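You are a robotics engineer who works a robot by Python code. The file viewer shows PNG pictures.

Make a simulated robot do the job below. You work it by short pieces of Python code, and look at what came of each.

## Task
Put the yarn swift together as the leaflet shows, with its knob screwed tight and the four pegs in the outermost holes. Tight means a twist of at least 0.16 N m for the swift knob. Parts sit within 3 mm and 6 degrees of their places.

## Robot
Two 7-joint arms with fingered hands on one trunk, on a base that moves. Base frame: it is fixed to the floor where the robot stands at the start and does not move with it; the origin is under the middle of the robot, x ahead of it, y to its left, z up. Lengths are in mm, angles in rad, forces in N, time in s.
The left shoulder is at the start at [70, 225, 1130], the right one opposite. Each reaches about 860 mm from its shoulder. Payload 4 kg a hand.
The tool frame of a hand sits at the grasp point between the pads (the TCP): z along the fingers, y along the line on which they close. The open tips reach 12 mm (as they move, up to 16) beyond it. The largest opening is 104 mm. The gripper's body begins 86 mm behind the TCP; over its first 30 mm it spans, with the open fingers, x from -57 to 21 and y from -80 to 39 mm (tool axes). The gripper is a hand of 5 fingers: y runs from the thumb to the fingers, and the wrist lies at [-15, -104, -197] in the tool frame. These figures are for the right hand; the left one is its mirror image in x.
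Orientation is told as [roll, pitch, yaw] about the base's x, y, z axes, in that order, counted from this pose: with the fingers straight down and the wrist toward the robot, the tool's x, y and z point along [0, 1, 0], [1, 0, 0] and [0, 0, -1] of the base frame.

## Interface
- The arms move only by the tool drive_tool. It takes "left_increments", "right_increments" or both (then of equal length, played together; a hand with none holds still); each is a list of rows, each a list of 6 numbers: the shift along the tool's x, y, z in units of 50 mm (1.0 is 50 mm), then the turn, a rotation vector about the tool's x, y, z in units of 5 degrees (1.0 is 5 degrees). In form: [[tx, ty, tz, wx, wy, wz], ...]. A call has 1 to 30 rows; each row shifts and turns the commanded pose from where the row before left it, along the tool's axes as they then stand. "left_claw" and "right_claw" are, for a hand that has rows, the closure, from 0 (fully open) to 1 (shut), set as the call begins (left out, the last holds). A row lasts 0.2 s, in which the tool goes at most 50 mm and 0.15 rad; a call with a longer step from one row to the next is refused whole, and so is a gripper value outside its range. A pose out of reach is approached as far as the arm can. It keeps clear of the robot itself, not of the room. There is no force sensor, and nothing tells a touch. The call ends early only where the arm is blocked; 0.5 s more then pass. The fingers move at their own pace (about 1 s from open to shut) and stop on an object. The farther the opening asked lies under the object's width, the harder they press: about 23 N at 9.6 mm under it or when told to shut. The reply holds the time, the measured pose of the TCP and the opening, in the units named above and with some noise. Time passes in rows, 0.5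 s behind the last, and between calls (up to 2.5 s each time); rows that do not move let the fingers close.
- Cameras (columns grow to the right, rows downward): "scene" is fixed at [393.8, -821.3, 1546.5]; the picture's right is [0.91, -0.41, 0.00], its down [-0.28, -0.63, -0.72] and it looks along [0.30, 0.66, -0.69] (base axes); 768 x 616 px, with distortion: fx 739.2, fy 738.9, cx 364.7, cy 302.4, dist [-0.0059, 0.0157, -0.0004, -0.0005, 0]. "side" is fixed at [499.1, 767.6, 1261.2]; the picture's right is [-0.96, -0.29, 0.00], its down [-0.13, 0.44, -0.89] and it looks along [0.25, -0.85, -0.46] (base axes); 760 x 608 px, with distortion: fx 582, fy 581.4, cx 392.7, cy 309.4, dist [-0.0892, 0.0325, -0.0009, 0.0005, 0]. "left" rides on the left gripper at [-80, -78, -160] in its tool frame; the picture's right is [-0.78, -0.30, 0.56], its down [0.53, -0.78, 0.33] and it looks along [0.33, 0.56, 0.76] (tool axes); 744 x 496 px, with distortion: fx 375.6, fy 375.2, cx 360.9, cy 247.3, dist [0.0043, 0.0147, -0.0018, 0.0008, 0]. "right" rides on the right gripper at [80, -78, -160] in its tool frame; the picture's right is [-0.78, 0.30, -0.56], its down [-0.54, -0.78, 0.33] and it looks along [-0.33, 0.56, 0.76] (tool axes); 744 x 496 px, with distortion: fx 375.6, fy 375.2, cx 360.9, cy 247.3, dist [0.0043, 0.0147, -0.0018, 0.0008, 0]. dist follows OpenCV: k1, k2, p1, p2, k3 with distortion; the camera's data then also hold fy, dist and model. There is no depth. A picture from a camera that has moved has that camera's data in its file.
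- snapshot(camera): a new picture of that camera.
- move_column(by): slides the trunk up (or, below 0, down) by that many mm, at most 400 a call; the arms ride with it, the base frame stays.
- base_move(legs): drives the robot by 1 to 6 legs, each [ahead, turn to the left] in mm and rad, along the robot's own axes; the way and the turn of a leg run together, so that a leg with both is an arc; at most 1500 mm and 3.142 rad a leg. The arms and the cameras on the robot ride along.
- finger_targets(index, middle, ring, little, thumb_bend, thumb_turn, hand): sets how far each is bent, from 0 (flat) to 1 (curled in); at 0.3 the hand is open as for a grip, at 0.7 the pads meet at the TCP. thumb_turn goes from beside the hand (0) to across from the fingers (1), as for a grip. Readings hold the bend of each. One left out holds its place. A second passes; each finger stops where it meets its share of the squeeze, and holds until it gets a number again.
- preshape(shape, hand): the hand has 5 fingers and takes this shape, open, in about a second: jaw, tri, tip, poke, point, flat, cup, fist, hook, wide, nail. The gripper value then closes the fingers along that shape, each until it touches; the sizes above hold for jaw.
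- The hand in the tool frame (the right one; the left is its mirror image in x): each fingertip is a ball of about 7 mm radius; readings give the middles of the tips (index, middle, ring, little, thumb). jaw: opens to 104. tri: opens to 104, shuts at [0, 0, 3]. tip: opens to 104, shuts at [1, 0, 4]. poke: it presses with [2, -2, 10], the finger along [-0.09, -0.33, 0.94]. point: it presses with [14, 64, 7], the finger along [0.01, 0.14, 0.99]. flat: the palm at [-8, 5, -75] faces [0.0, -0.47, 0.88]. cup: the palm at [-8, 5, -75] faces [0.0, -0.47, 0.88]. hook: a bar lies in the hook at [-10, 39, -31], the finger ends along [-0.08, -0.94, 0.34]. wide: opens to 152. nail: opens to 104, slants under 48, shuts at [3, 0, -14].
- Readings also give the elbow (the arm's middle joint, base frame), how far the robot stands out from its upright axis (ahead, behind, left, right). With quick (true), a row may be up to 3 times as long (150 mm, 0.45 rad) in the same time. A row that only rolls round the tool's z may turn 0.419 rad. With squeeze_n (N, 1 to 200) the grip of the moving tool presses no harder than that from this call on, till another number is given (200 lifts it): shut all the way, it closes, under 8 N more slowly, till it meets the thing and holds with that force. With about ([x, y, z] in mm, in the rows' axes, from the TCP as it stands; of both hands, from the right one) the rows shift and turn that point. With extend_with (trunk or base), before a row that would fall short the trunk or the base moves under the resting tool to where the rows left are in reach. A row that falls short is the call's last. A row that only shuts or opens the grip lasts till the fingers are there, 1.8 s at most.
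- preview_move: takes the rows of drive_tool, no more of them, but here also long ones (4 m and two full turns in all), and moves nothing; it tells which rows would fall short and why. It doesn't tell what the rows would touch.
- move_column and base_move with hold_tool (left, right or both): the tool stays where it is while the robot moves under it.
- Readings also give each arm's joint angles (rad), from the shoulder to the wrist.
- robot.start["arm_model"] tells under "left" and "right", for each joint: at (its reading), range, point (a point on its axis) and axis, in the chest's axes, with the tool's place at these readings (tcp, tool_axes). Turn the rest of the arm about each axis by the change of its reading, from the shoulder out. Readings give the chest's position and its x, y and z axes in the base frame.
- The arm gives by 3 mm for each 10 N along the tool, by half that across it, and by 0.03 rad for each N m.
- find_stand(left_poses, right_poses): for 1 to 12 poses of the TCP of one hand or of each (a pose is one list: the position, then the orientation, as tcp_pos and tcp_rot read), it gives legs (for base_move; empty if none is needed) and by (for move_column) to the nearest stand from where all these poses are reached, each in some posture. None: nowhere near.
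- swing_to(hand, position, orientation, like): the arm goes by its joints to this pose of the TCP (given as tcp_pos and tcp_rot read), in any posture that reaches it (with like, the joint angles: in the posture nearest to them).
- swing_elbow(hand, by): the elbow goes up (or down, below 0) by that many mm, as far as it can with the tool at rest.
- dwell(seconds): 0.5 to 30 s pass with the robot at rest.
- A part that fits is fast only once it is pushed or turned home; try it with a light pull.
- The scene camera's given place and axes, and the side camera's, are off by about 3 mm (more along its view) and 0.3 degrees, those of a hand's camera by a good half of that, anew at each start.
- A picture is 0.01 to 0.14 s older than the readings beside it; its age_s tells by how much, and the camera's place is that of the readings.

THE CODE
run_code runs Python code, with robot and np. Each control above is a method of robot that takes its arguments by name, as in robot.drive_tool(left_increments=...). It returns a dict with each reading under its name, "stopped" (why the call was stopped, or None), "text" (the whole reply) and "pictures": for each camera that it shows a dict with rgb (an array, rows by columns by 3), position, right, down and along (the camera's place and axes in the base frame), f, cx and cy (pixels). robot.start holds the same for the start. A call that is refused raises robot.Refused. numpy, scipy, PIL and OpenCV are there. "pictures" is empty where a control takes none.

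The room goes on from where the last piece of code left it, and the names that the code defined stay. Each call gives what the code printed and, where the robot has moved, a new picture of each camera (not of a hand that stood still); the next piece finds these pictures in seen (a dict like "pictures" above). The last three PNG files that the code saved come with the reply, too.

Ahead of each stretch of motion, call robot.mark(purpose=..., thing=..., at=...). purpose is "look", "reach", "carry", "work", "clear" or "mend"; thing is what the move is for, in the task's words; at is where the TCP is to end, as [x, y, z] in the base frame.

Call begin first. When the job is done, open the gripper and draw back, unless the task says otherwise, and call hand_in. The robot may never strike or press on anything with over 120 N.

Request:
begin()

```text
The code runs in /workdir/runs/start0.
t: 0.0
left_tcp_pos: [548.2, 175.2, 983.5]
left_tcp_rot: [-0.002, 0.0, 0.0]
left_opening: 103.7
left_shape: jaw
left_bend: [0.3, 0.3, 0.3, 0.3, 0.3, 0.97]
left_fingertips: [[-6.1, 57.7, 2.9], [11.1, 59.4, 4.6], [27.7, 60.6, 0.3], [43.1, 57.1, -19.4], [-0.3, -58.6, 1.9]]
left_joint angles: [0.852, 0.377, -0.414, 2.005, 0.473, -2.007, 0.578]
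left_elbow: [316.7, 338.0, 938.3]
right_tcp_pos: [430.5, -291.5, 1016.6]
right_tcp_rot: [0.0, 0.0, -0.001]
right_opening: 103.6
right_shape: jaw
right_bend: [0.3, 0.3, 0.3, 0.3, 0.3, 0.97]
right_fingertips: [[5.9, 58.1, 2.8], [-11.1, 59.1, 3.7], [-28.0, 58.9, -0.4], [-43.3, 57.3, -19.5], [-0.1, -58.6, 2.2]]
right_joint angles: [1.049, 1.319, -0.656, 2.363, 1.237, -1.569, 0.922]
right_elbow: [157.4, -542.4, 1093.8]
trunk travel left (down, up): [-625.0, 315.0]
robot x, y, heading: [2.2, -1.1, -0.002]
stands out: [624.0, 270.0, 411.0, 616.0]
chest position: [-0.2, -0.2, 1130.1]
chest axes: [[1.0, 0.0, -0.0002], [0.0, 1.0, 0.0001], [0.0002, -0.0001, 1.0]]
at 0 s; pictures: scene, right, left, side
```

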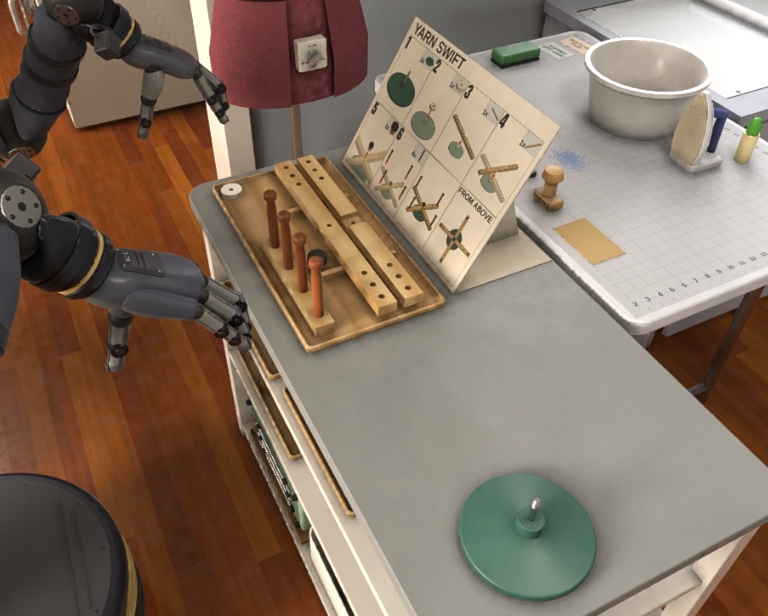

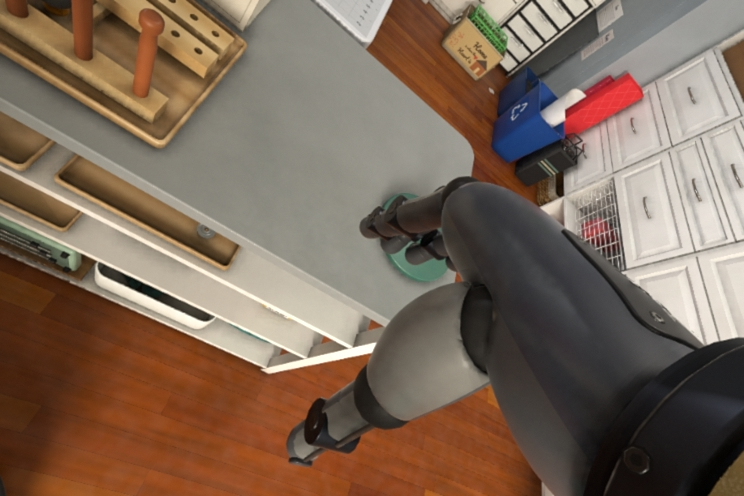

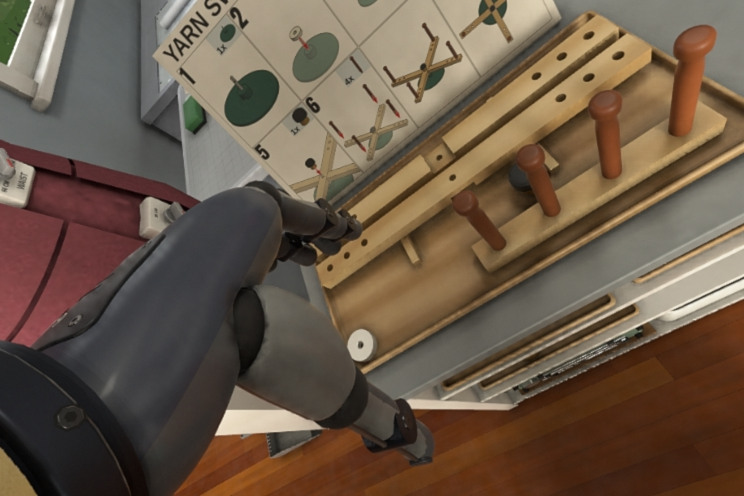

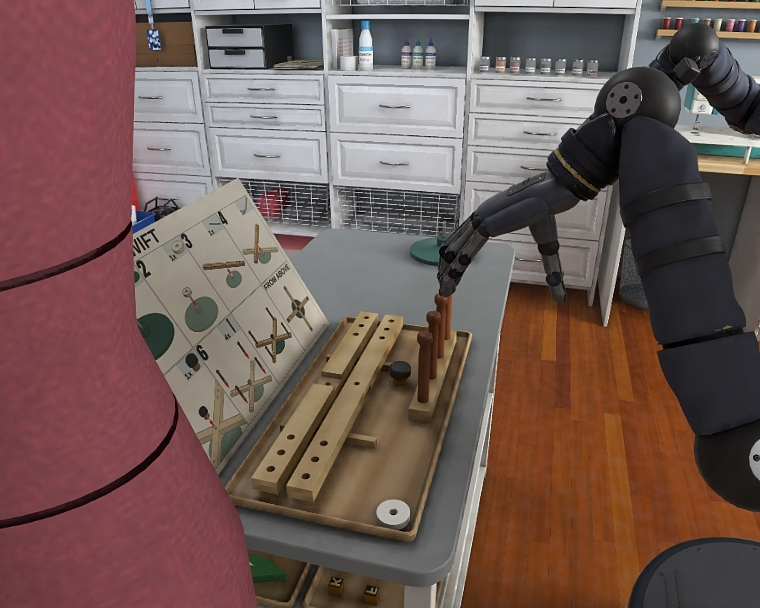

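```python
import numpy as np, cv2, os
from PIL import Image
S=robot.start
print(S.keys())
for k,v in S['pictures'].items():
    print(k,{a:(b if a!='rgb' else b.shape) for a,b in v.items()})
print(S['arm_model'])
def crop(p,box,s,name):
    im=Image.fromarray(p['rgb'] if isinstance(p,dict) else p).crop(box)
    im=im.resize((int(im.width*s),int(im.height*s)),Image.LANCZOS); im.save(name)
P0=S['pictures']
crop(P0['scene'],(330,10,570,300),4,'a.png')
crop(P0['left'],(140,0,570,230),3,'b.png')
crop(P0['side'],(120,170,340,480),4,'c.png')
print(os.listdir('.'))
```

```text
dict_keys(['stopped', 'text', 't', 'left_tcp_pos', 'left_tcp_rot', 'left_opening', 'left_shape', 'left_bend', 'left_fingertips', 'left_joint angles', 'left_elbow', 'right_tcp_pos', 'right_tcp_rot', 'right_opening', 'right_shape', 'right_bend', 'right_fingertips', 'right_joint angles', 'right_elbow', 'trunk travel left (down, up)', 'robot x, y, heading', 'stands out', 'chest position', 'chest axes', 'pictures', 'arm_model'])
scene {'position': array([ 393.8, -821.3, 1546.5]), 'right': array([ 0.9113, -0.4118,  0.    ]), 'down': array([-0.2838, -0.6281, -0.7245]), 'along': array([ 0.2983,  0.6603, -0.6892]), 'f': 739.2, 'cx': 364.7, 'cy': 302.4, 'fy': 738.9, 'dist': array([-0.0059,  0.0157, -0.0004, -0.0005,  0.    ]), 'model': 'radial', 'age_s': 0.039, 'rgb': (616, 768, 3)}
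right {'position': array([ 351.7, -210.9, 1175.3]), 'right': array([ 0.2958, -0.7764,  0.5566]), 'down': array([-0.7777, -0.5341, -0.3316]), 'along': array([ 0.5547, -0.3347, -0.7617]), 'f': 375.6, 'cx': 360.9, 'cy': 247.3, 'fy': 375.2, 'dist': array([ 0.0043,  0.0147, -0.0018,  0.0008,  0.    ]), 'model': 'radial', 'age_s': 0.036, 'rgb': (496, 744, 3)}
left {'position': array([ 470.1,   95.3, 1141.6]), 'right': array([-0.297 , -0.7754, -0.5571]), 'down': array([-0.7759,  0.5361, -0.3325]), 'along': array([ 0.5565,  0.3335, -0.7609]), 'f': 375.6, 'cx': 360.9, 'cy': 247.3, 'fy': 375.2, 'dist': array([ 0.0043,  0.0147, -0.0018,  0.0008,  0.    ]), 'model': 'radial', 'age_s': 0.029, 'rgb': (496, 744, 3)}
side {'position': array([ 499.1,  767.6, 1261.2]), 'right': array([-0.9578, -0.2875,  0.    ]), 'down': array([-0.1333,  0.4441, -0.886 ]), 'along': array([ 0.2547, -0.8486, -0.4637]), 'f': 582.0, 'cx': 392.7, 'cy': 309.4, 'fy': 581.4, 'dist': array([-0.0892,  0.0325, -0.0009,  0.0005,  0.    ]), 'model': 'radial', 'age_s': 0.039, 'rgb': (608, 760, 3)}
{'left': {'at': [0.8519, 0.37769, -0.41417, 2.00608, 0.47246, -2.00643, 0.57718], 'range': [[-1.15192, 2.96706], [-0.40143, 2.56563], [-2.56563, 2.56563], [0.03491, 2.51327], [-2.86234, 2.86234], [-2.00713, 2.00713], [-3.00197, 3.00197]], 'point': [[69.8, 155.1, 0.1], [69.8, 225.1, 0.1], [139.1, 261.6, -60.5], [315.0, 339.3, -190.1], [368.7, 293.8, -117.4], [443.1, 189.5, 50.0], [476.2, 189.5, 6.1]], 'axis': [[0.0, -1.0, 0.0001], [0.6584, 0.0001, 0.7527], [-0.6996, -0.3687, 0.612], [-0.0109, -0.8509, -0.5252], [-0.3528, 0.4947, -0.7943], [-0.4355, -0.8381, -0.3286], [-0.602, -0.0002, 0.7985]], 'slides': [False, False, False, False, False, False, False], 'tcp': [547.5, 174.5, -147.2], 'tool_axes': [[-0.0002, 1.0, 0.0001], [1.0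, 0.0002, 0.0002], [0.0002, 0.0001, -1.0]]}, 'right': {'at': [1.04859, 1.32034, -0.65677, 2.36318, 1.23814, -1.56975, 0.92171], 'range': [[-1.15192, 2.96706], [-0.40143, 2.56563], [-2.56563, 2.56563], [0.03491, 2.51327], [-2.86234, 2.86234], [-2.00713, 2.00713], [-3.00197, 3.00197]], 'point': [[69.8, -154.9, 0.1], [69.8, -224.9, 0.1], [91.1, -320.8, -12.1], [158.9, -541.6, -32.8], [222.9, -474.1, 7.0], [325.0, -306.2, 83.5], [358.1, -306.3, 39.5]], 'axis': [[0.0, -1.0, 0.0001], [-0.4987, -0.0001, -0.8668], [0.2149, -0.9688, -0.1236], [-0.3606, -0.1963, 0.9119], [0.4843, 0.7961, 0.3629], [0.6357, -0.6052, 0.4792], [0.6016, -0.0006, -0.7988]], 'slides': [False, False, False, False, False, False, False], 'tcp': [429.4, -291.3, -113.8], 'tool_axes': [[0.0011, 1.0, 0.0], [1.0, -0.0011, -0.0003], [-0.0003, 0.0, -1.0]]}}
['now.json', '.link', '.new', 'a.png', '.mark', 'c.png', '.shown', 'printed.txt', 'pics', 'b.png']
at 0 s; pictures: a.png, b.png, c.png
```

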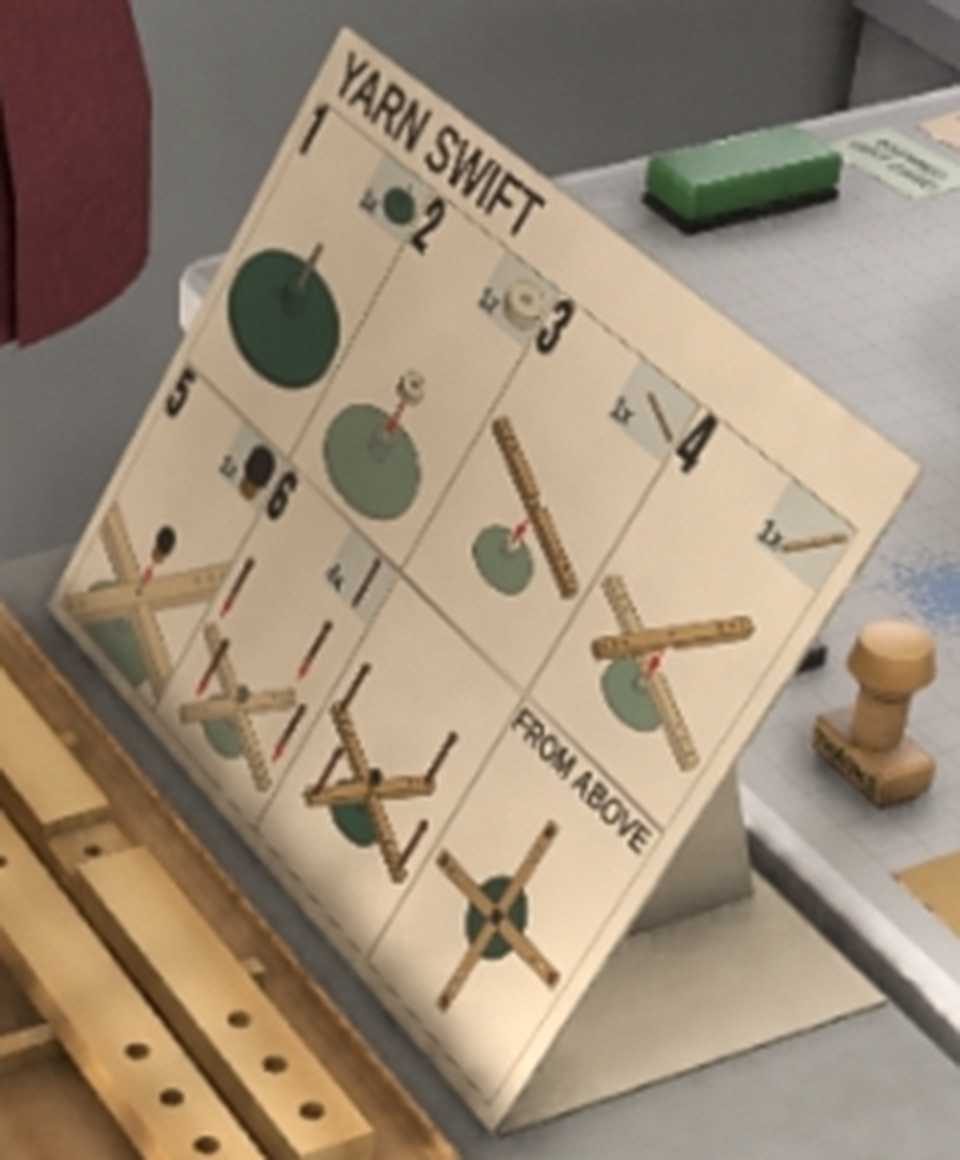

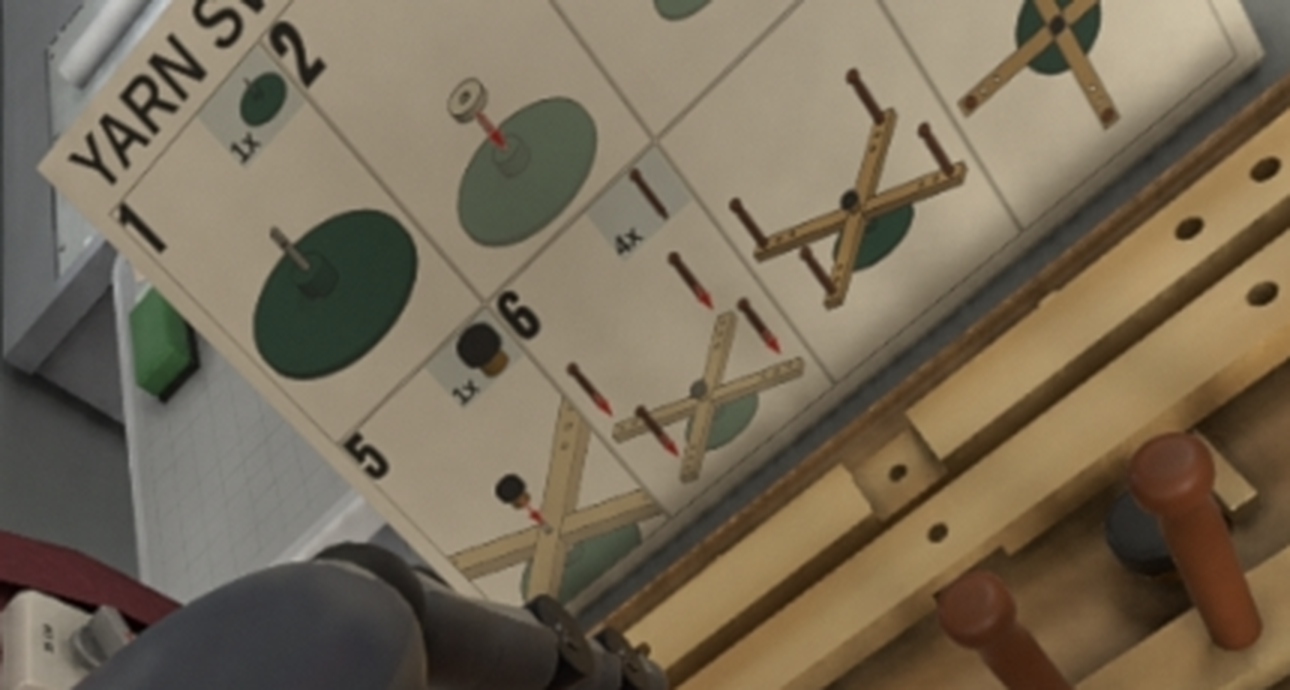

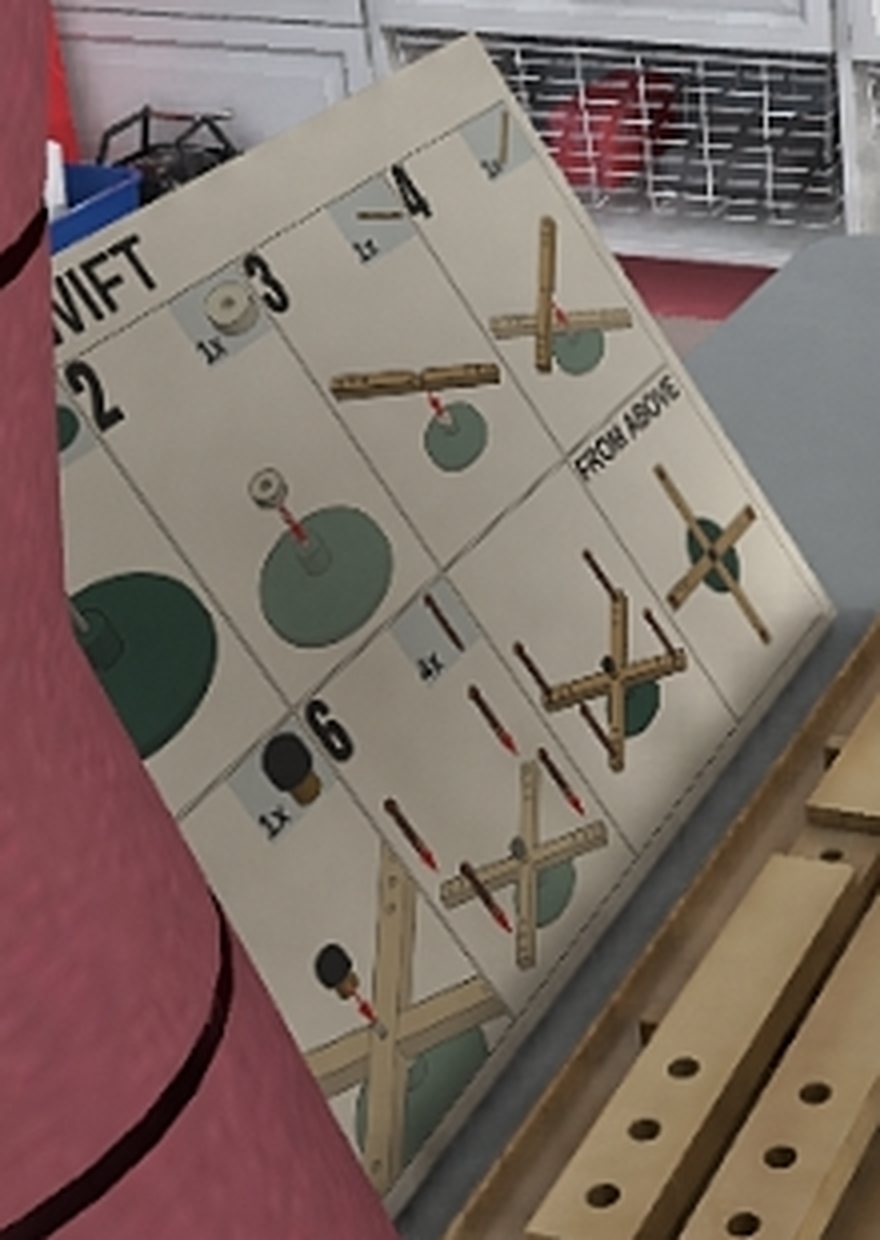

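```python
crop(P0['scene'],(200,140,460,360),5,'a.png')
crop(P0['side'],(220,290,490,550),5,'b.png')
crop(P0['left'],(300,0,744,380),3,'c.png')
```

```text
at 0 s; pictures: a.png, b.png, c.png
```

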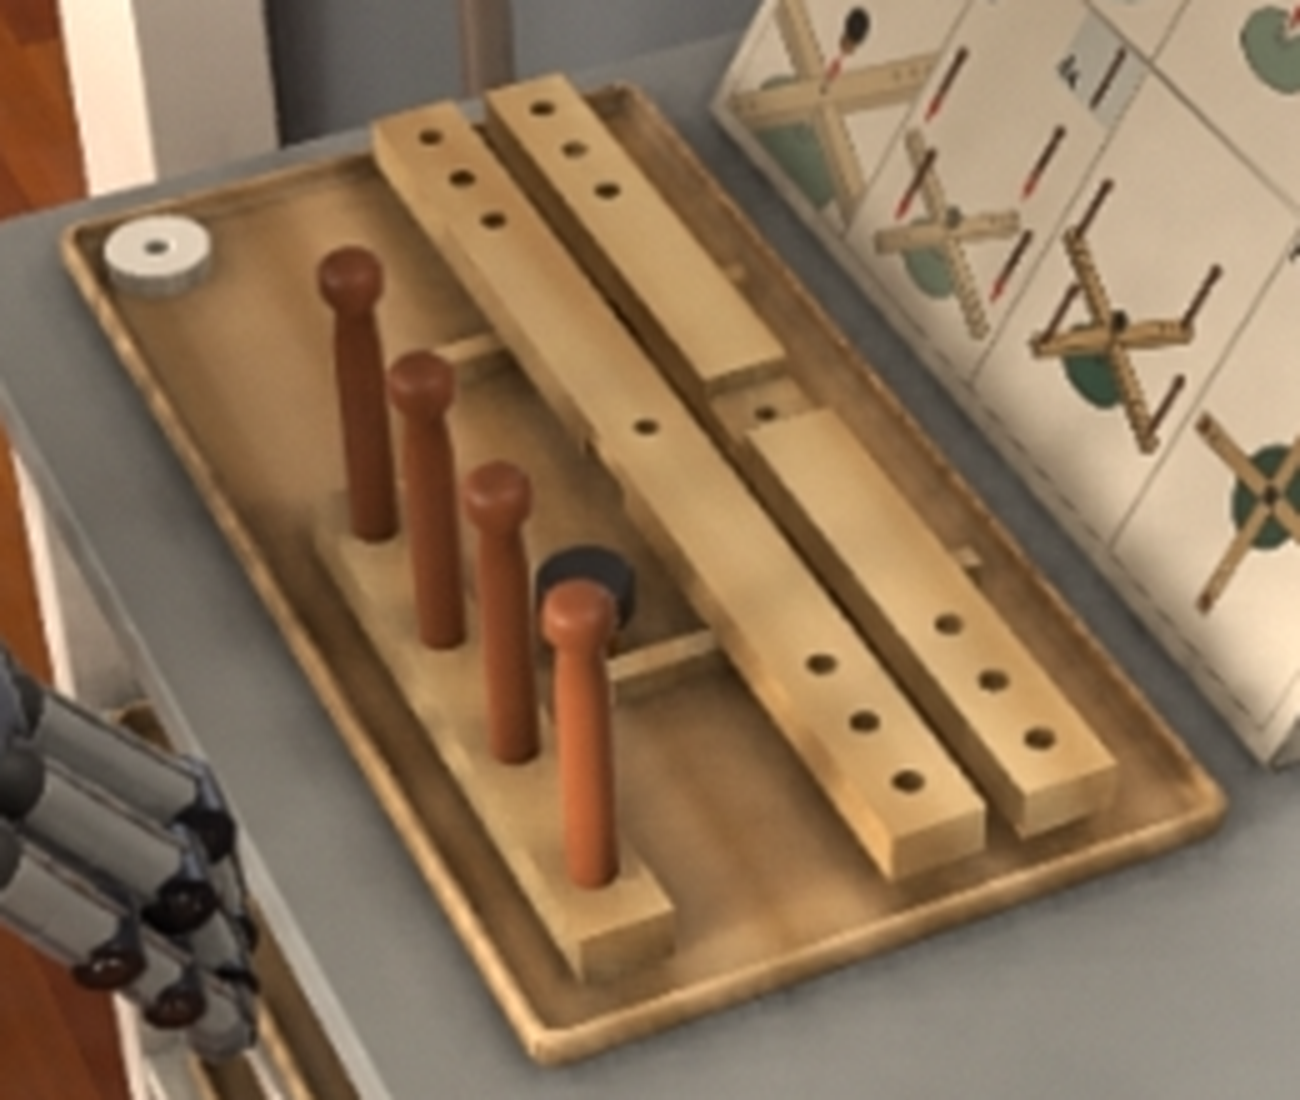

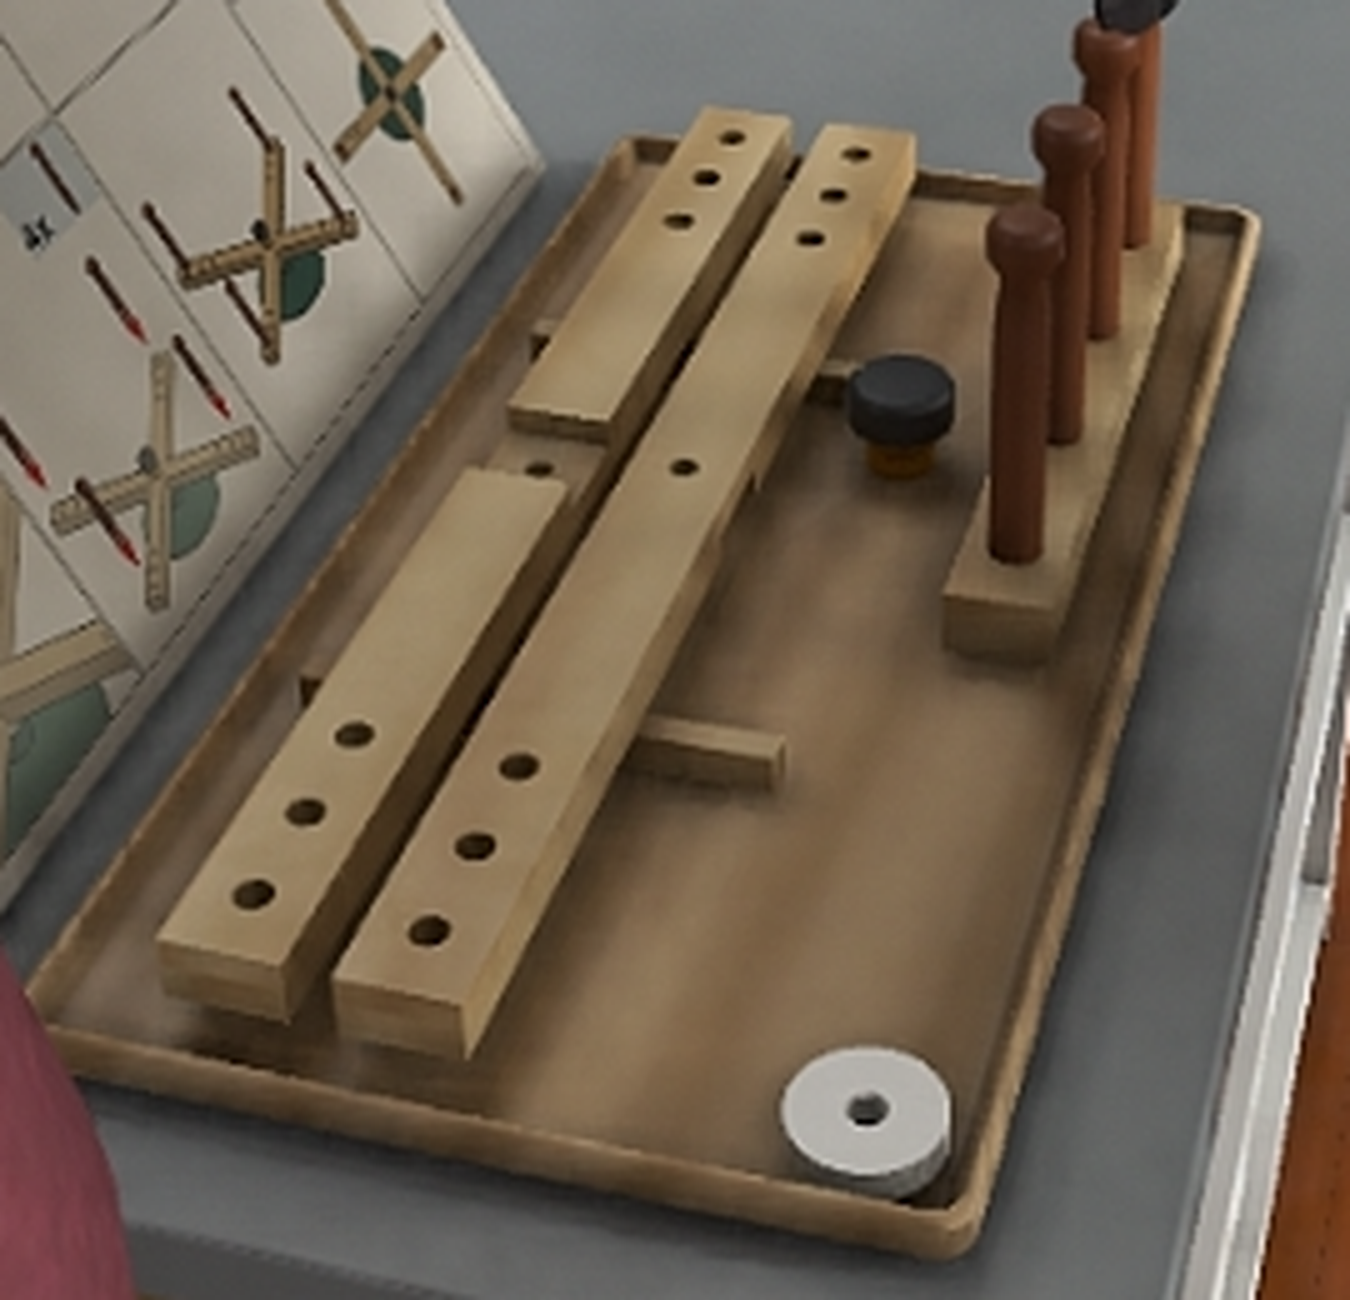

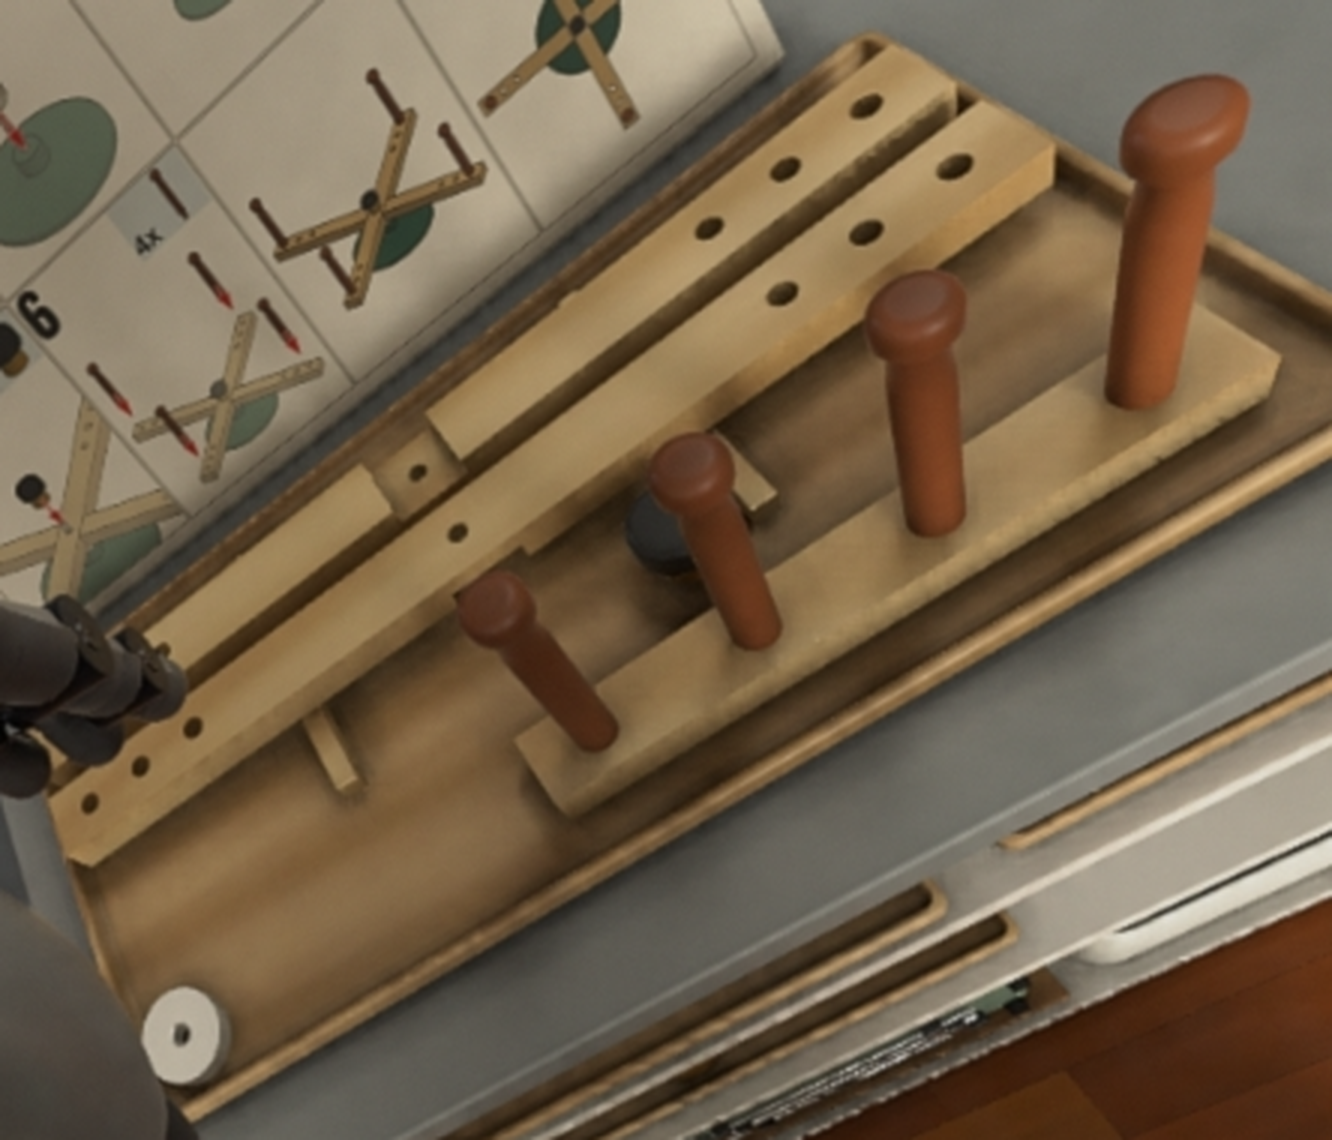

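```python
np.set_printoptions(precision=2,suppress=True,linewidth=160)
def KD(p): return np.array([[p['f'],0,p['cx']],[0,p.get('fy',p['f']),p['cy']],[0,0,1.]]), np.array(p.get('dist',np.zeros(5)),float)
def RM(p):
    R=np.array([p['right'],p['down'],p['along']],float)
    u,_,vt=np.linalg.svd(R); return u@vt
def ray(p,uv):
    K,D=KD(p)
    x=cv2.undistortPointsIter(np.array([[uv]],float),K,D,None,None,(3,100,1e-10))[0,0]
    d=RM(p).T@np.array([x[0],x[1],1.]); return np.array(p['position'],float), d/np.linalg.norm(d)
def proj(p,X):
    K,D=KD(p); X=np.atleast_2d(np.array(X,float))
    Xc=(X-np.array(p['position']))@RM(p).T
    o=cv2.projectPoints(Xc,np.zeros(3),np.zeros(3),K,D)[0][:,0]
    return o if len(o)>1 else o[0]
def tri(obs):
    A=np.zeros((3,3));b=np.zeros(3)
    for p,uv in obs:
        o,d=ray(p,uv); M=np.eye(3)-np.outer(d,d); A+=M;b+=M@o
    X=np.linalg.solve(A,b)
    return X,[np.round(proj(p,X)-np.array(uv),1).tolist() for p,uv in obs]
def onz(p,uv,z):
    o,d=ray(p,uv); return o+d*(z-o[2])/d[2]
def un(box,s): return lambda X,Y:(box[0]+(X+.5)/s-.5, box[1]+(Y+.5)/s-.5)
a=un((200,140),5);b=un((220,290),5);c=un((300,0),3)
sc,sd,lf=P0['scene'],P0['side'],P0['left']
pts={
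'washer':[(sc,a(156,247)),(sd,b(867,1108)),(lf,c(181,1034))],
'B_l3':[(sc,a(430,137)),(sd,b(428,930)),(lf,c(90,803))],
'B_l2':[(sc,a(461,178)),(sd,b(475,846)),(lf,c(141,766))],
'B_l1':[(sc,a(492,220)),(sd,b(518,766)),(lf,c(193,727))],
'B_c':[(sc,a(645,427)),(sd,b(683,467)),(lf,c(458,532))],
'B_r1':[(sc,a(821,663)),(sd,b(811,238)),(lf,c(782,293))],
'B_r2':[(sc,a(864,721)),(sd,b(834,195)),(lf,c(866,232))],
'B_r3':[(sc,a(908,781)),(sd,b(856,154)),(lf,c(955,166))],
'A_l3':[(sc,a(542,108)),(sd,b(254,893))],
'A_l2':[(sc,a(574,149)),(sd,b(306,812))],
'A_l1':[(sc,a(607,190)),(sd,b(354,734))],
'A_c':[(sc,a(765,413)),(sd,b(539,469)),(lf,c(418,472))],
'A_r1':[(sc,a(948,624)),(sd,b(679,220)),(lf,c(709,228))],
'A_r2':[(sc,a(993,680)),(sd,b(706,177)),(lf,c(786,168))],
'A_r3':[(sc,a(1039,738)),(sd,b(732,137)),(lf,c(866,106))],
'peg1top':[(sc,a(350,265)),(sd,b(1025,222)),(lf,c(492,600))],
'peg2top':[(sc,a(421,370)),(sd,b(1068,120)),(lf,c(688,461))],
'peg3top':[(sc,a(498,481)),(lf,c(915,297))],
'peg4top':[(sc,a(579,600)),(lf,c(1187,106))],
'knobtop':[(sc,a(586,575)),(sd,b(902,381))],
'B_corner_r_near_top':[(sc,a(893,840)),(sd,b(914,135)),(lf,c(1054,143))],
'B_corner_l_near_top':[(sc,a(374,127)),(sd,b(465,1004))],
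'B_corner_l_near_bot':[(sd,b(468,1058)),(lf,c(93,866))],
'B_corner_r_far_top':[(sc,a(985,806)),(sd,b(826,124)),(lf,c(981,100))],
'A_corner_r_near_top':[(sc,a(1024,796)),(sd,b(790,117)),(lf,c(953,83))],
'A_corner_r_far_top':[(sc,a(1116,764)),(sd,b(705,107))],
'blk_l_near_top':[(sd,b(1053,607)),(lf,c(566,812))],
'blk_l_far_top':[(sd,b(945,594)),(lf,c(516,740))],
'blk_r_near_top':[(sc,a(581,941)),(lf,c(1279,355))],
}
W={}
for k,v in pts.items():
    X,e=tri(v); W[k]=X; print(k,X,e)
crop(P0['scene'],(450,460,610,610),7,'a.png')
crop(P0['side'],(390,220,480,280),10,'b.png')
crop(P0['right'],(0,0,500,320),2.5,'c.png')
```

```text
washer [634.63 314.1  754.84] [[-0.2, 1.0], [0.2, -0.4], [-1.6, -0.4]]
B_l3 [742.56 310.68 775.54] [[-0.2, 1.1], [0.6, 0.0], [-1.7, -0.8]]
B_l2 [743.6  280.63 775.36] [[-0.3, 1.1], [0.5, 0.0], [-1.7, -0.9]]
B_l1 [744.64 250.63 775.59] [[-0.2, 1.0], [0.6, 0.1], [-1.6, -0.9]]
B_c [749.16 115.45 775.38] [[-0.3, 0.6], [0.6, 0.4], [-1.3, -1.4]]
B_r1 [753.51 -19.5  775.5 ] [[-0.6, 0.4], [0.3, 0.6], [-0.9, -1.9]]
B_r2 [754.69 -49.59 775.13] [[-0.5, 0.4], [0.5, 0.7], [-1.0, -2.1]]
B_r3 [755.85 -79.71 774.94] [[-0.4, 0.4], [0.6, 0.7], [-1.1, -2.1]]
A_l3 [788.07 312.76 776.77] [[-0.3, 0.2], [-0.5, -0.3]]
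A_l2 [789.18 282.61 776.32] [[-0.3, 0.2], [-0.4, -0.3]]
A_l1 [790.38 252.35 776.49] [[-0.2, 0.2], [-0.4, -0.2]]
A_c [794.14 116.58 766.22] [[-0.3, 0.7], [0.7, 0.5], [-1.4, -1.3]]
A_r1 [798.92 -18.65 775.05] [[-0.3, 0.4], [0.6, 0.7], [-1.1, -1.8]]
A_r2 [800.04 -48.92 775.08] [[-0.3, 0.4], [0.6, 0.7], [-1.2, -1.9]]
A_r3 [801.08 -78.81 774.91] [[-0.4, 0.4], [0.5, 0.8], [-1.0, -2.1]]
peg1top [650.77 112.21 872.16] [[-0.8, 0.9], [0.5, 0.4], [-2.0, -2.6]]
peg2top [652.94  52.53 871.85] [[-0.8, 0.6], [0.5, 0.6], [-1.7, -2.8]]
peg3top [655.22  -7.19 871.16] [[-0.8, 0.8], [-1.7, -1.6]]
peg4top [657.09 -66.81 871.01] [[-0.9, 0.8], [-2.0, -1.7]]
knobtop [702.68  52.11 775.22] [[-0.2, 0.1], [-0.3, -0.1]]
B_corner_r_near_top [ 740.98 -100.41  774.04] [[-0.5, 0.4], [0.5, 0.7], [-0.9, -2.2]]
B_corner_l_near_top [726.59 329.4  774.92] [[-0.4, 0.2], [-0.6, -0.3]]
B_corner_l_near_bot [725.76 328.71 755.68] [[0.9, 0.7], [-0.4, -0.8]]
B_corner_r_far_top [772.73 -98.95 774.36] [[-0.4, 0.4], [0.6, 0.7], [-1.2, -2.0]]
A_corner_r_near_top [786.09 -99.2  774.29] [[-0.2, 0.1], [0.7, 1.0], [-0.6, -2.4]]
A_corner_r_far_top [818.68 -98.69 775.32] [[0.3, -0.2], [0.2, 0.2]]
blk_l_near_top [632.12 135.5  764.09] [[1.9, 1.1], [-1.4, -2.6]]
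blk_l_far_top [663.95 137.61 764.13] [[0.8, 0.6], [-0.6, -1.1]]
blk_r_near_top [642.82 -91.78 763.59] [[-0.7, 0.5], [-1.2, -1.0]]
at 0 s; pictures: a.png, b.png, c.png
```

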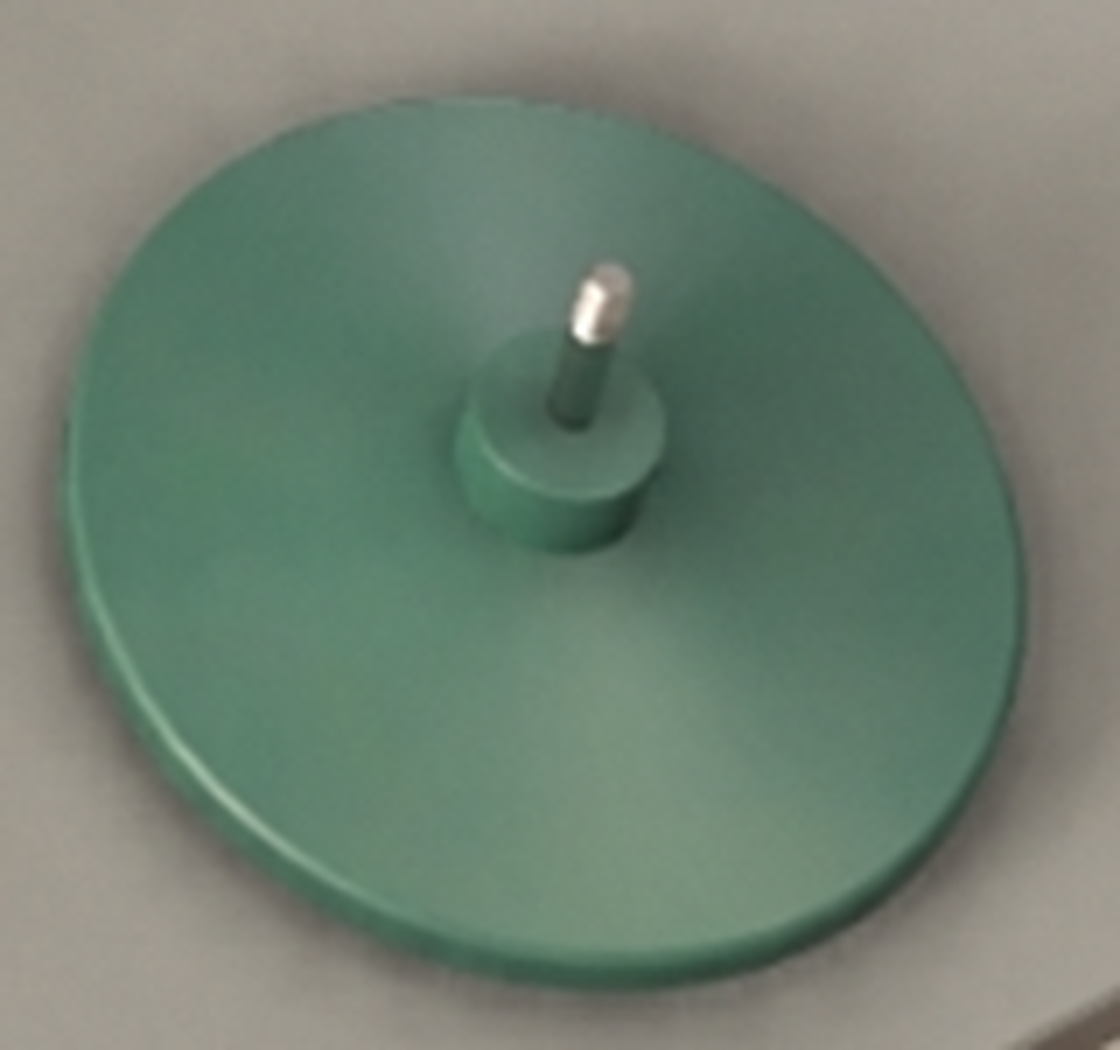

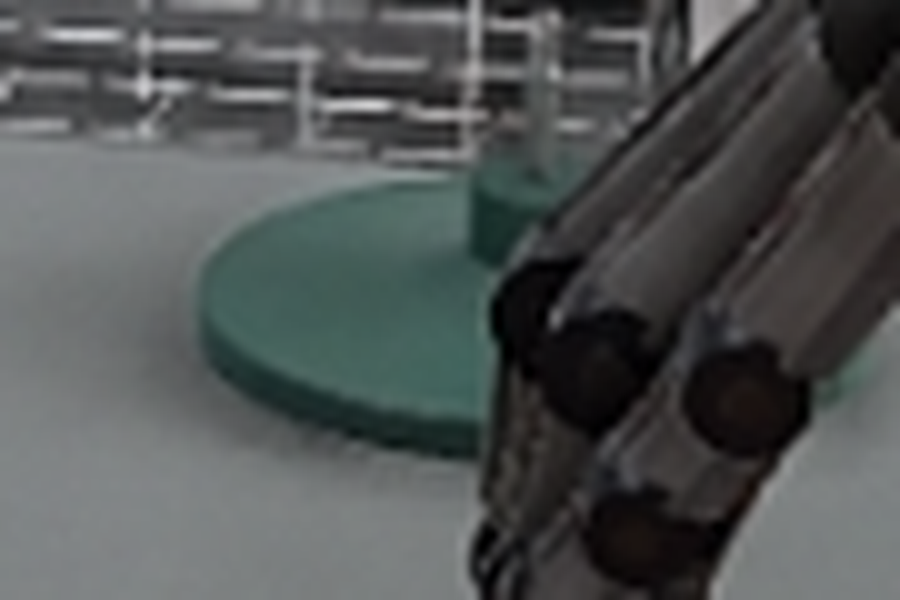

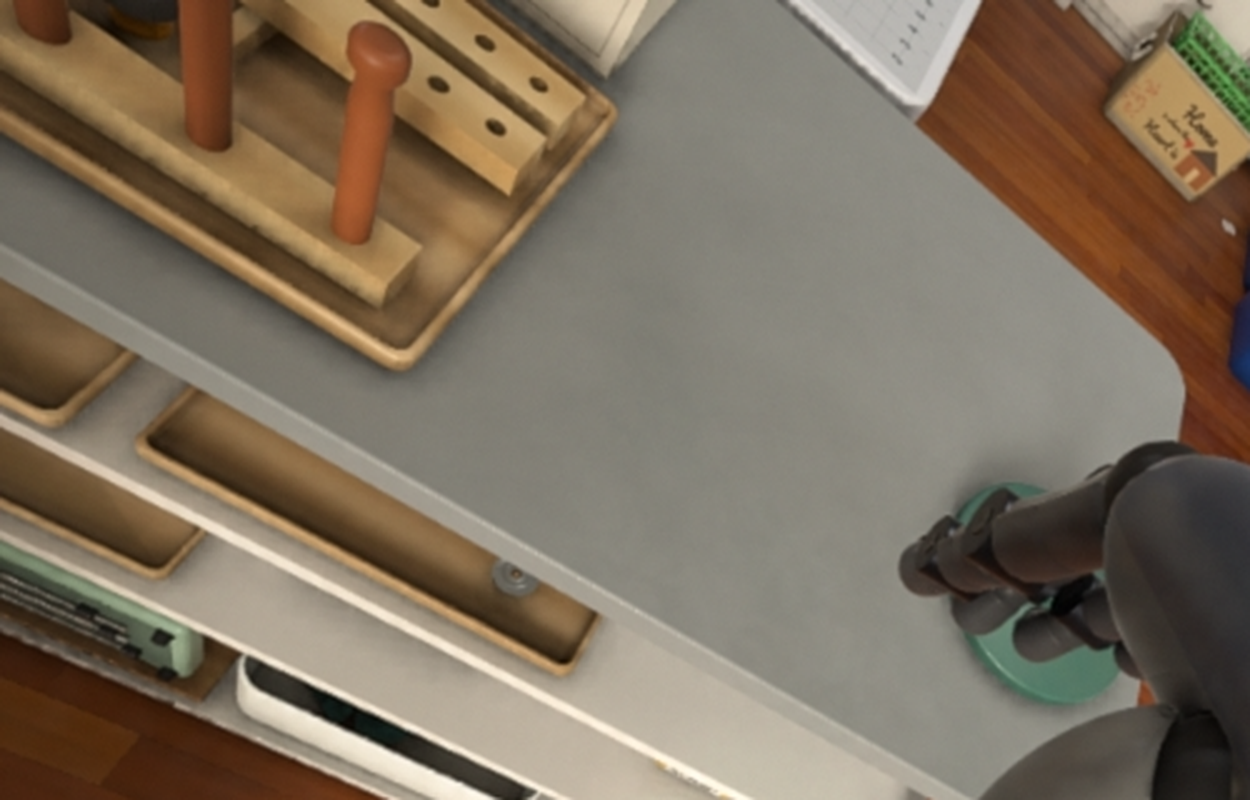

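```python
import time
r=robot.snapshot(camera='left'); print(r.keys()); print(r['text'])
for i in range(4):
    r=robot.snapshot(camera='left'); p=r['pictures']['left']; print(r.get('t'),p['position'],np.array(p['along'])*1000,r.get('left_tcp_pos'),r.get('left_tcp_rot'))
rt=P0['right']
a2=un((450,460),7); b2=un((390,220),10); c2=un((0,0),2.5)
print('hubtop',tri([(sc,a2(570,413)),(sd,b2(538,178))]))
print('sp top',tri([(sc,a2(610,280)),(sd,b2(545,15))]))
print('tray corner near right',tri([(sc,a(545,1045)),(rt,c2(401,357)),(sd,b(1252,212))]))
print('leaflet br',tri([(sc,(454,292)),(sd,(329,323)),(lf,(561,19))]))
print('leaflet tr',tri([(sc,(560,127)),(sd,(238.5,178.5))]))
print('leaflet tl',tri([(sc,(416,17)),(lf,(153,55))]))
for uv in [(343,161),(190,195),(208,183),(419,614),(768,490),(640,345),(300,390)]:
    print(uv,onz(sc,uv,738))
print('dial',tri([(sc,(311,52)),(lf,(163,218))]))
for uv in [(0,474),(70,481),(125,530),(143,600)]: print('robotbase',[onz(sc,uv,z) for z in (200,300,400)])
```

```text
dict_keys(['stopped', 'text', 'taken', 'pictures'])
taken
None [ 470.1   95.3 1141.6] [ 556.5  333.5 -760.9] None None
None [ 470.1   95.3 1141.6] [ 556.5  333.5 -760.9] None None
None [ 470.1   95.3 1141.6] [ 556.5  333.5 -760.9] None None
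None [ 470.1   95.3 1141.6] [ 556.5  333.5 -760.9] None None
hubtop (array([ 753.01, -494.8 ,  779.82]), [[1.0, -0.7], [0.5, 0.3]])
sp top (array([ 753.08, -494.65,  819.96]), [[0.9, -0.7], [0.5, 0.3]])
tray corner near right (array([ 621.74, -114.19,  753.45]), [[-0.9, -1.3], [3.3, 0.1], [0.6, 1.4]])
leaflet br (array([878.33, -90.78, 744.01]), [[-1.1, 1.1], [0.1, 0.8], [-1.2, -2.9]])
leaflet tr (array([1029.57,  -87.13, 1004.42]), [[-0.0, 0.1], [-0.0, -0.0]])
leaflet tl (array([1017.87,  335.87, 1002.66]), [[0.1, 1.1], [-1.6, -0.6]])
(343, 161) [872.36 342.49 738.  ]
(190, 195) [565.81 353.98 738.  ]
(208, 183) [607.21 378.4  738.  ]
(419, 614) [ 593.34 -524.93  738.  ]
(768, 490) [1063.9  -566.13  738.  ]
(640, 345) [1081.34 -301.02  738.  ]
(300, 390) [ 586.67 -172.71  738.  ]
dial (array([853.39, 442.77, 923.83]), [[0.0, 0.8], [-1.2, -0.3]])
robotbase [array([ 52.9 , 305.13, 200.  ]), array([ 78.22, 221.48, 300.  ]), array([103.54, 137.82, 400.  ])]
robotbase [array([185.62, 226.21, 200.  ]), array([201.09, 148.41, 300.  ]), array([216.55,  70.62, 400.  ])]
robotbase [array([268.81,  64.31, 200.  ]), array([278.09,  -1.46, 300.  ]), array([287.37, -67.23, 400.  ])]
robotbase [array([271.12, -93.19, 200.  ]), array([ 280.23, -147.26,  300.  ]), array([ 289.34, -201.33,  400.  ])]
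at 0 s; pictures: none, as the robot has not moved
```

```python
from scipy.spatial.transform import Rotation as Ro
from scipy.optimize import least_squares
R0=np.array([[0,1,0],[1,0,0],[0,0,-1.]]).T
def rpy2R(r): return Ro.from_euler('xyz',r).as_matrix()@R0
def R2rpy(R): return Ro.from_matrix(R@R0.T).as_euler('xyz')
AM=S['arm_model']
def fk(h,q,full=False):
    m=AM[h]; R=np.eye(3); t=np.zeros(3); pts=[]
    for i in range(7):
        ax=np.array(m['axis'][i]); ax=ax/np.linalg.norm(ax); p=np.array(m['point'][i])
        pts.append(R@p+t)
        Ri=Ro.from_rotvec(ax*(q[i]-m['at'][i])).as_matrix()
        t=t+R@(p-Ri@p); R=R@Ri
    T=R@np.array(m['tcp'])+t; RT=R@np.array(m['tool_axes']).T
    return (T,RT,np.array(pts)) if full else (T,RT)
def Rz(a): return Ro.from_euler('z',a).as_matrix()
def ik(h,pos,rpy,stand,q0=None,n=6,seed=0):
    x,y,hd,z=stand; Rb=Rz(hd)
    p=Rb.T@(np.array(pos,float)-[x,y,z]); R=Rb.T@rpy2R(rpy)
    rg=np.array(AM[h]['range']); mid=rg.mean(1); hw=(rg[:,1]-rg[:,0])/2
    rs=np.random.RandomState(seed); best=None
    for k in range(n):
        qi=(np.array(q0 if q0 is not None else AM[h]['at']) if k==0 else mid+hw*rs.uniform(-.7,.7,7))
        qi=np.clip(qi,rg[:,0]+1e-3,rg[:,1]-1e-3)
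        def f(q):
            T,RT=fk(h,q); return np.r_[T-p,300*Ro.from_matrix(RT@R.T).as_rotvec(),1.0*((q-mid)/hw)**3]
        s=least_squares(f,qi,bounds=(rg[:,0],rg[:,1]),max_nfev=60)
        if best is None or s.cost<best.cost: best=s
        if best.cost<0.6: break
    q=best.x; return np.linalg.norm(best.fun[:6]),np.min(np.minimum(q-rg[:,0],rg[:,1]-q)),q
t0=time.time()
for stand in [(220,-220,0,1130),(220,-220,0,1200)]:
    print(stand)
    for h,pos,yaw in [('left',(635,314,752),0),('left',(635,314,752),.8),('left',(753,-495,800),-.8),('left',(753,-495,800),-1.57),('left',(753,-495,800),0),('left',(794,151,768),0),('left',(702,52,770),-1.57),
        ('right',(702,52,770),1.57),('right',(651,112,860),1.0),('right',(753,-495,820),-1.2),('right',(753,-495,820),0),('right',(753,-495,820),1.57),('right',(753,-495,820),2.2),('right',(948,-495,910),0),('right',(753,-690,910),0),('right',(558,-495,910),0.8)]:
        e,m,q=ik(h,pos,(0,0,yaw),stand,n=3); print(h,pos,yaw,round(e,1),round(m,2),q)
print(time.time()-t0)
```

```text
(220, -220, 0, 1130)
left (635, 314, 752) 0 0.0 0.77 [-0.29  0.74  0.54  1.75  0.97 -1.16 -0.29]
left (635, 314, 752) 0.8 0.0 0.6 [-0.13  0.5   0.48  1.92  0.22 -1.41  0.52]
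left (753, -495, 800) -0.8 0.0 0.07 [ 1.21 -0.34 -1.5   0.91  0.85 -0.94  0.56]
left (753, -495, 800) -1.57 7.0 0.0 [ 1.3  -0.4  -1.57  0.56  1.79 -0.89 -0.78]
left (753, -495, 800) 0 30.9 0.0 [ 1.21 -0.4  -1.57  0.97  0.57 -1.35  1.48]
left (794, 151, 768) 0 0.0 0.85 [ 0.37  0.81 -0.32  1.66  0.68 -1.14  0.32]
left (702, 52, 770) -1.57 0.0 0.74 [ 0.73  0.98 -0.88  1.57  1.75 -1.27 -1.24]
right (702, 52, 770) 1.57 0.0 0.09 [ 1.14 -0.31 -1.45  0.82  1.43 -0.9  -0.56]
right (651, 112, 860) 1.0 3.5 0.0 [ 1.34 -0.4  -1.57  1.14  0.97 -1.02  0.65]
right (753, -495, 820) -1.2 0.0 0.2 [ 1.37  0.77 -1.65  1.8   0.88 -1.8   2.25]
right (753, -495, 820) 0 0.0 0.52 [ 0.89  1.08 -1.11  1.99  0.72 -1.14  0.96]
right (753, -495, 820) 1.57 0.0 0.68 [ 1.02  0.93 -1.07  1.4   1.86 -1.33 -1.26]
right (753, -495, 820) 2.2 0.0 0.38 [ 1.28  0.76 -1.42  1.13  2.02 -1.63 -1.87]
right (948, -495, 910) 0 0.0 0.89 [ 1.34  0.65 -1.22  1.16  1.02 -1.12  0.51]
right (753, -690, 910) 0 0.0 0.77 [ 0.82  1.42 -0.8   1.74  1.28 -0.99  0.33]
right (558, -495, 910) 0.8 0.0 0.04 [ 0.8   1.78 -0.98  2.48  1.58 -0.71 -0.08]
(220, -220, 0, 1200)
left (635, 314, 752) 0 0.0 0.9 [-0.25  0.65  0.46  1.6   0.93 -1.03 -0.41]
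left (635, 314, 752) 0.8 0.0 0.75 [-0.22  0.56  0.33  1.77  0.21 -1.18  0.69]
left (753, -495, 800) -0.8 0.0 0.01 [ 1.06 -0.39 -1.49  0.74  0.76 -0.81  0.48]
left (753, -495, 800) -1.57 19.9 0.0 [ 1.16 -0.4  -1.57  0.5   1.73 -0.8  -0.87]
left (753, -495, 800) 0 38.3 0.0 [ 1.05 -0.4  -1.57  0.89  0.41 -1.24  1.47]
left (794, 151, 768) 0 0.0 0.99 [ 0.29  0.7  -0.3   1.52  0.6  -1.    0.23]
left (702, 52, 770) -1.57 0.0 0.68 [ 0.5   0.81 -0.63  1.43  1.55 -1.33 -1.36]
right (702, 52, 770) 1.57 0.0 0.0 [ 1.03 -0.4  -1.47  0.58  1.48 -0.81 -0.78]
right (651, 112, 860) 1.0 6.0 0.0 [ 1.14 -0.4  -1.57  1.07  0.8  -0.96  0.59]
right (753, -495, 820) -1.2 0.0 0.3 [ 1.22  0.72 -1.66  1.7   0.76 -1.71  2.27]
right (753, -495, 820) 0 0.0 0.62 [ 0.69  1.01 -1.04  1.89  0.56 -1.04  0.95]
right (753, -495, 820) 1.57 0.0 0.75 [ 0.89  0.86 -1.04  1.29  1.81 -1.26 -1.37]
right (753, -495, 820) 2.2 0.0 0.43 [ 1.14  0.69 -1.35  1.    1.93 -1.58 -1.97]
right (948, -495, 910) 0 0.0 0.96 [ 1.16  0.6  -1.09  1.11  0.88 -1.04  0.48]
right (753, -690, 910) 0 0.0 0.81 [ 0.62  1.38 -0.76  1.7   1.18 -0.84  0.35]
right (558, -495, 910) 0.8 0.0 0.09 [ 0.38  1.72 -0.86  2.42  1.27 -0.51  0.04]
5.7334816455841064
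at 0 s; pictures: none, as the robot has not moved
```

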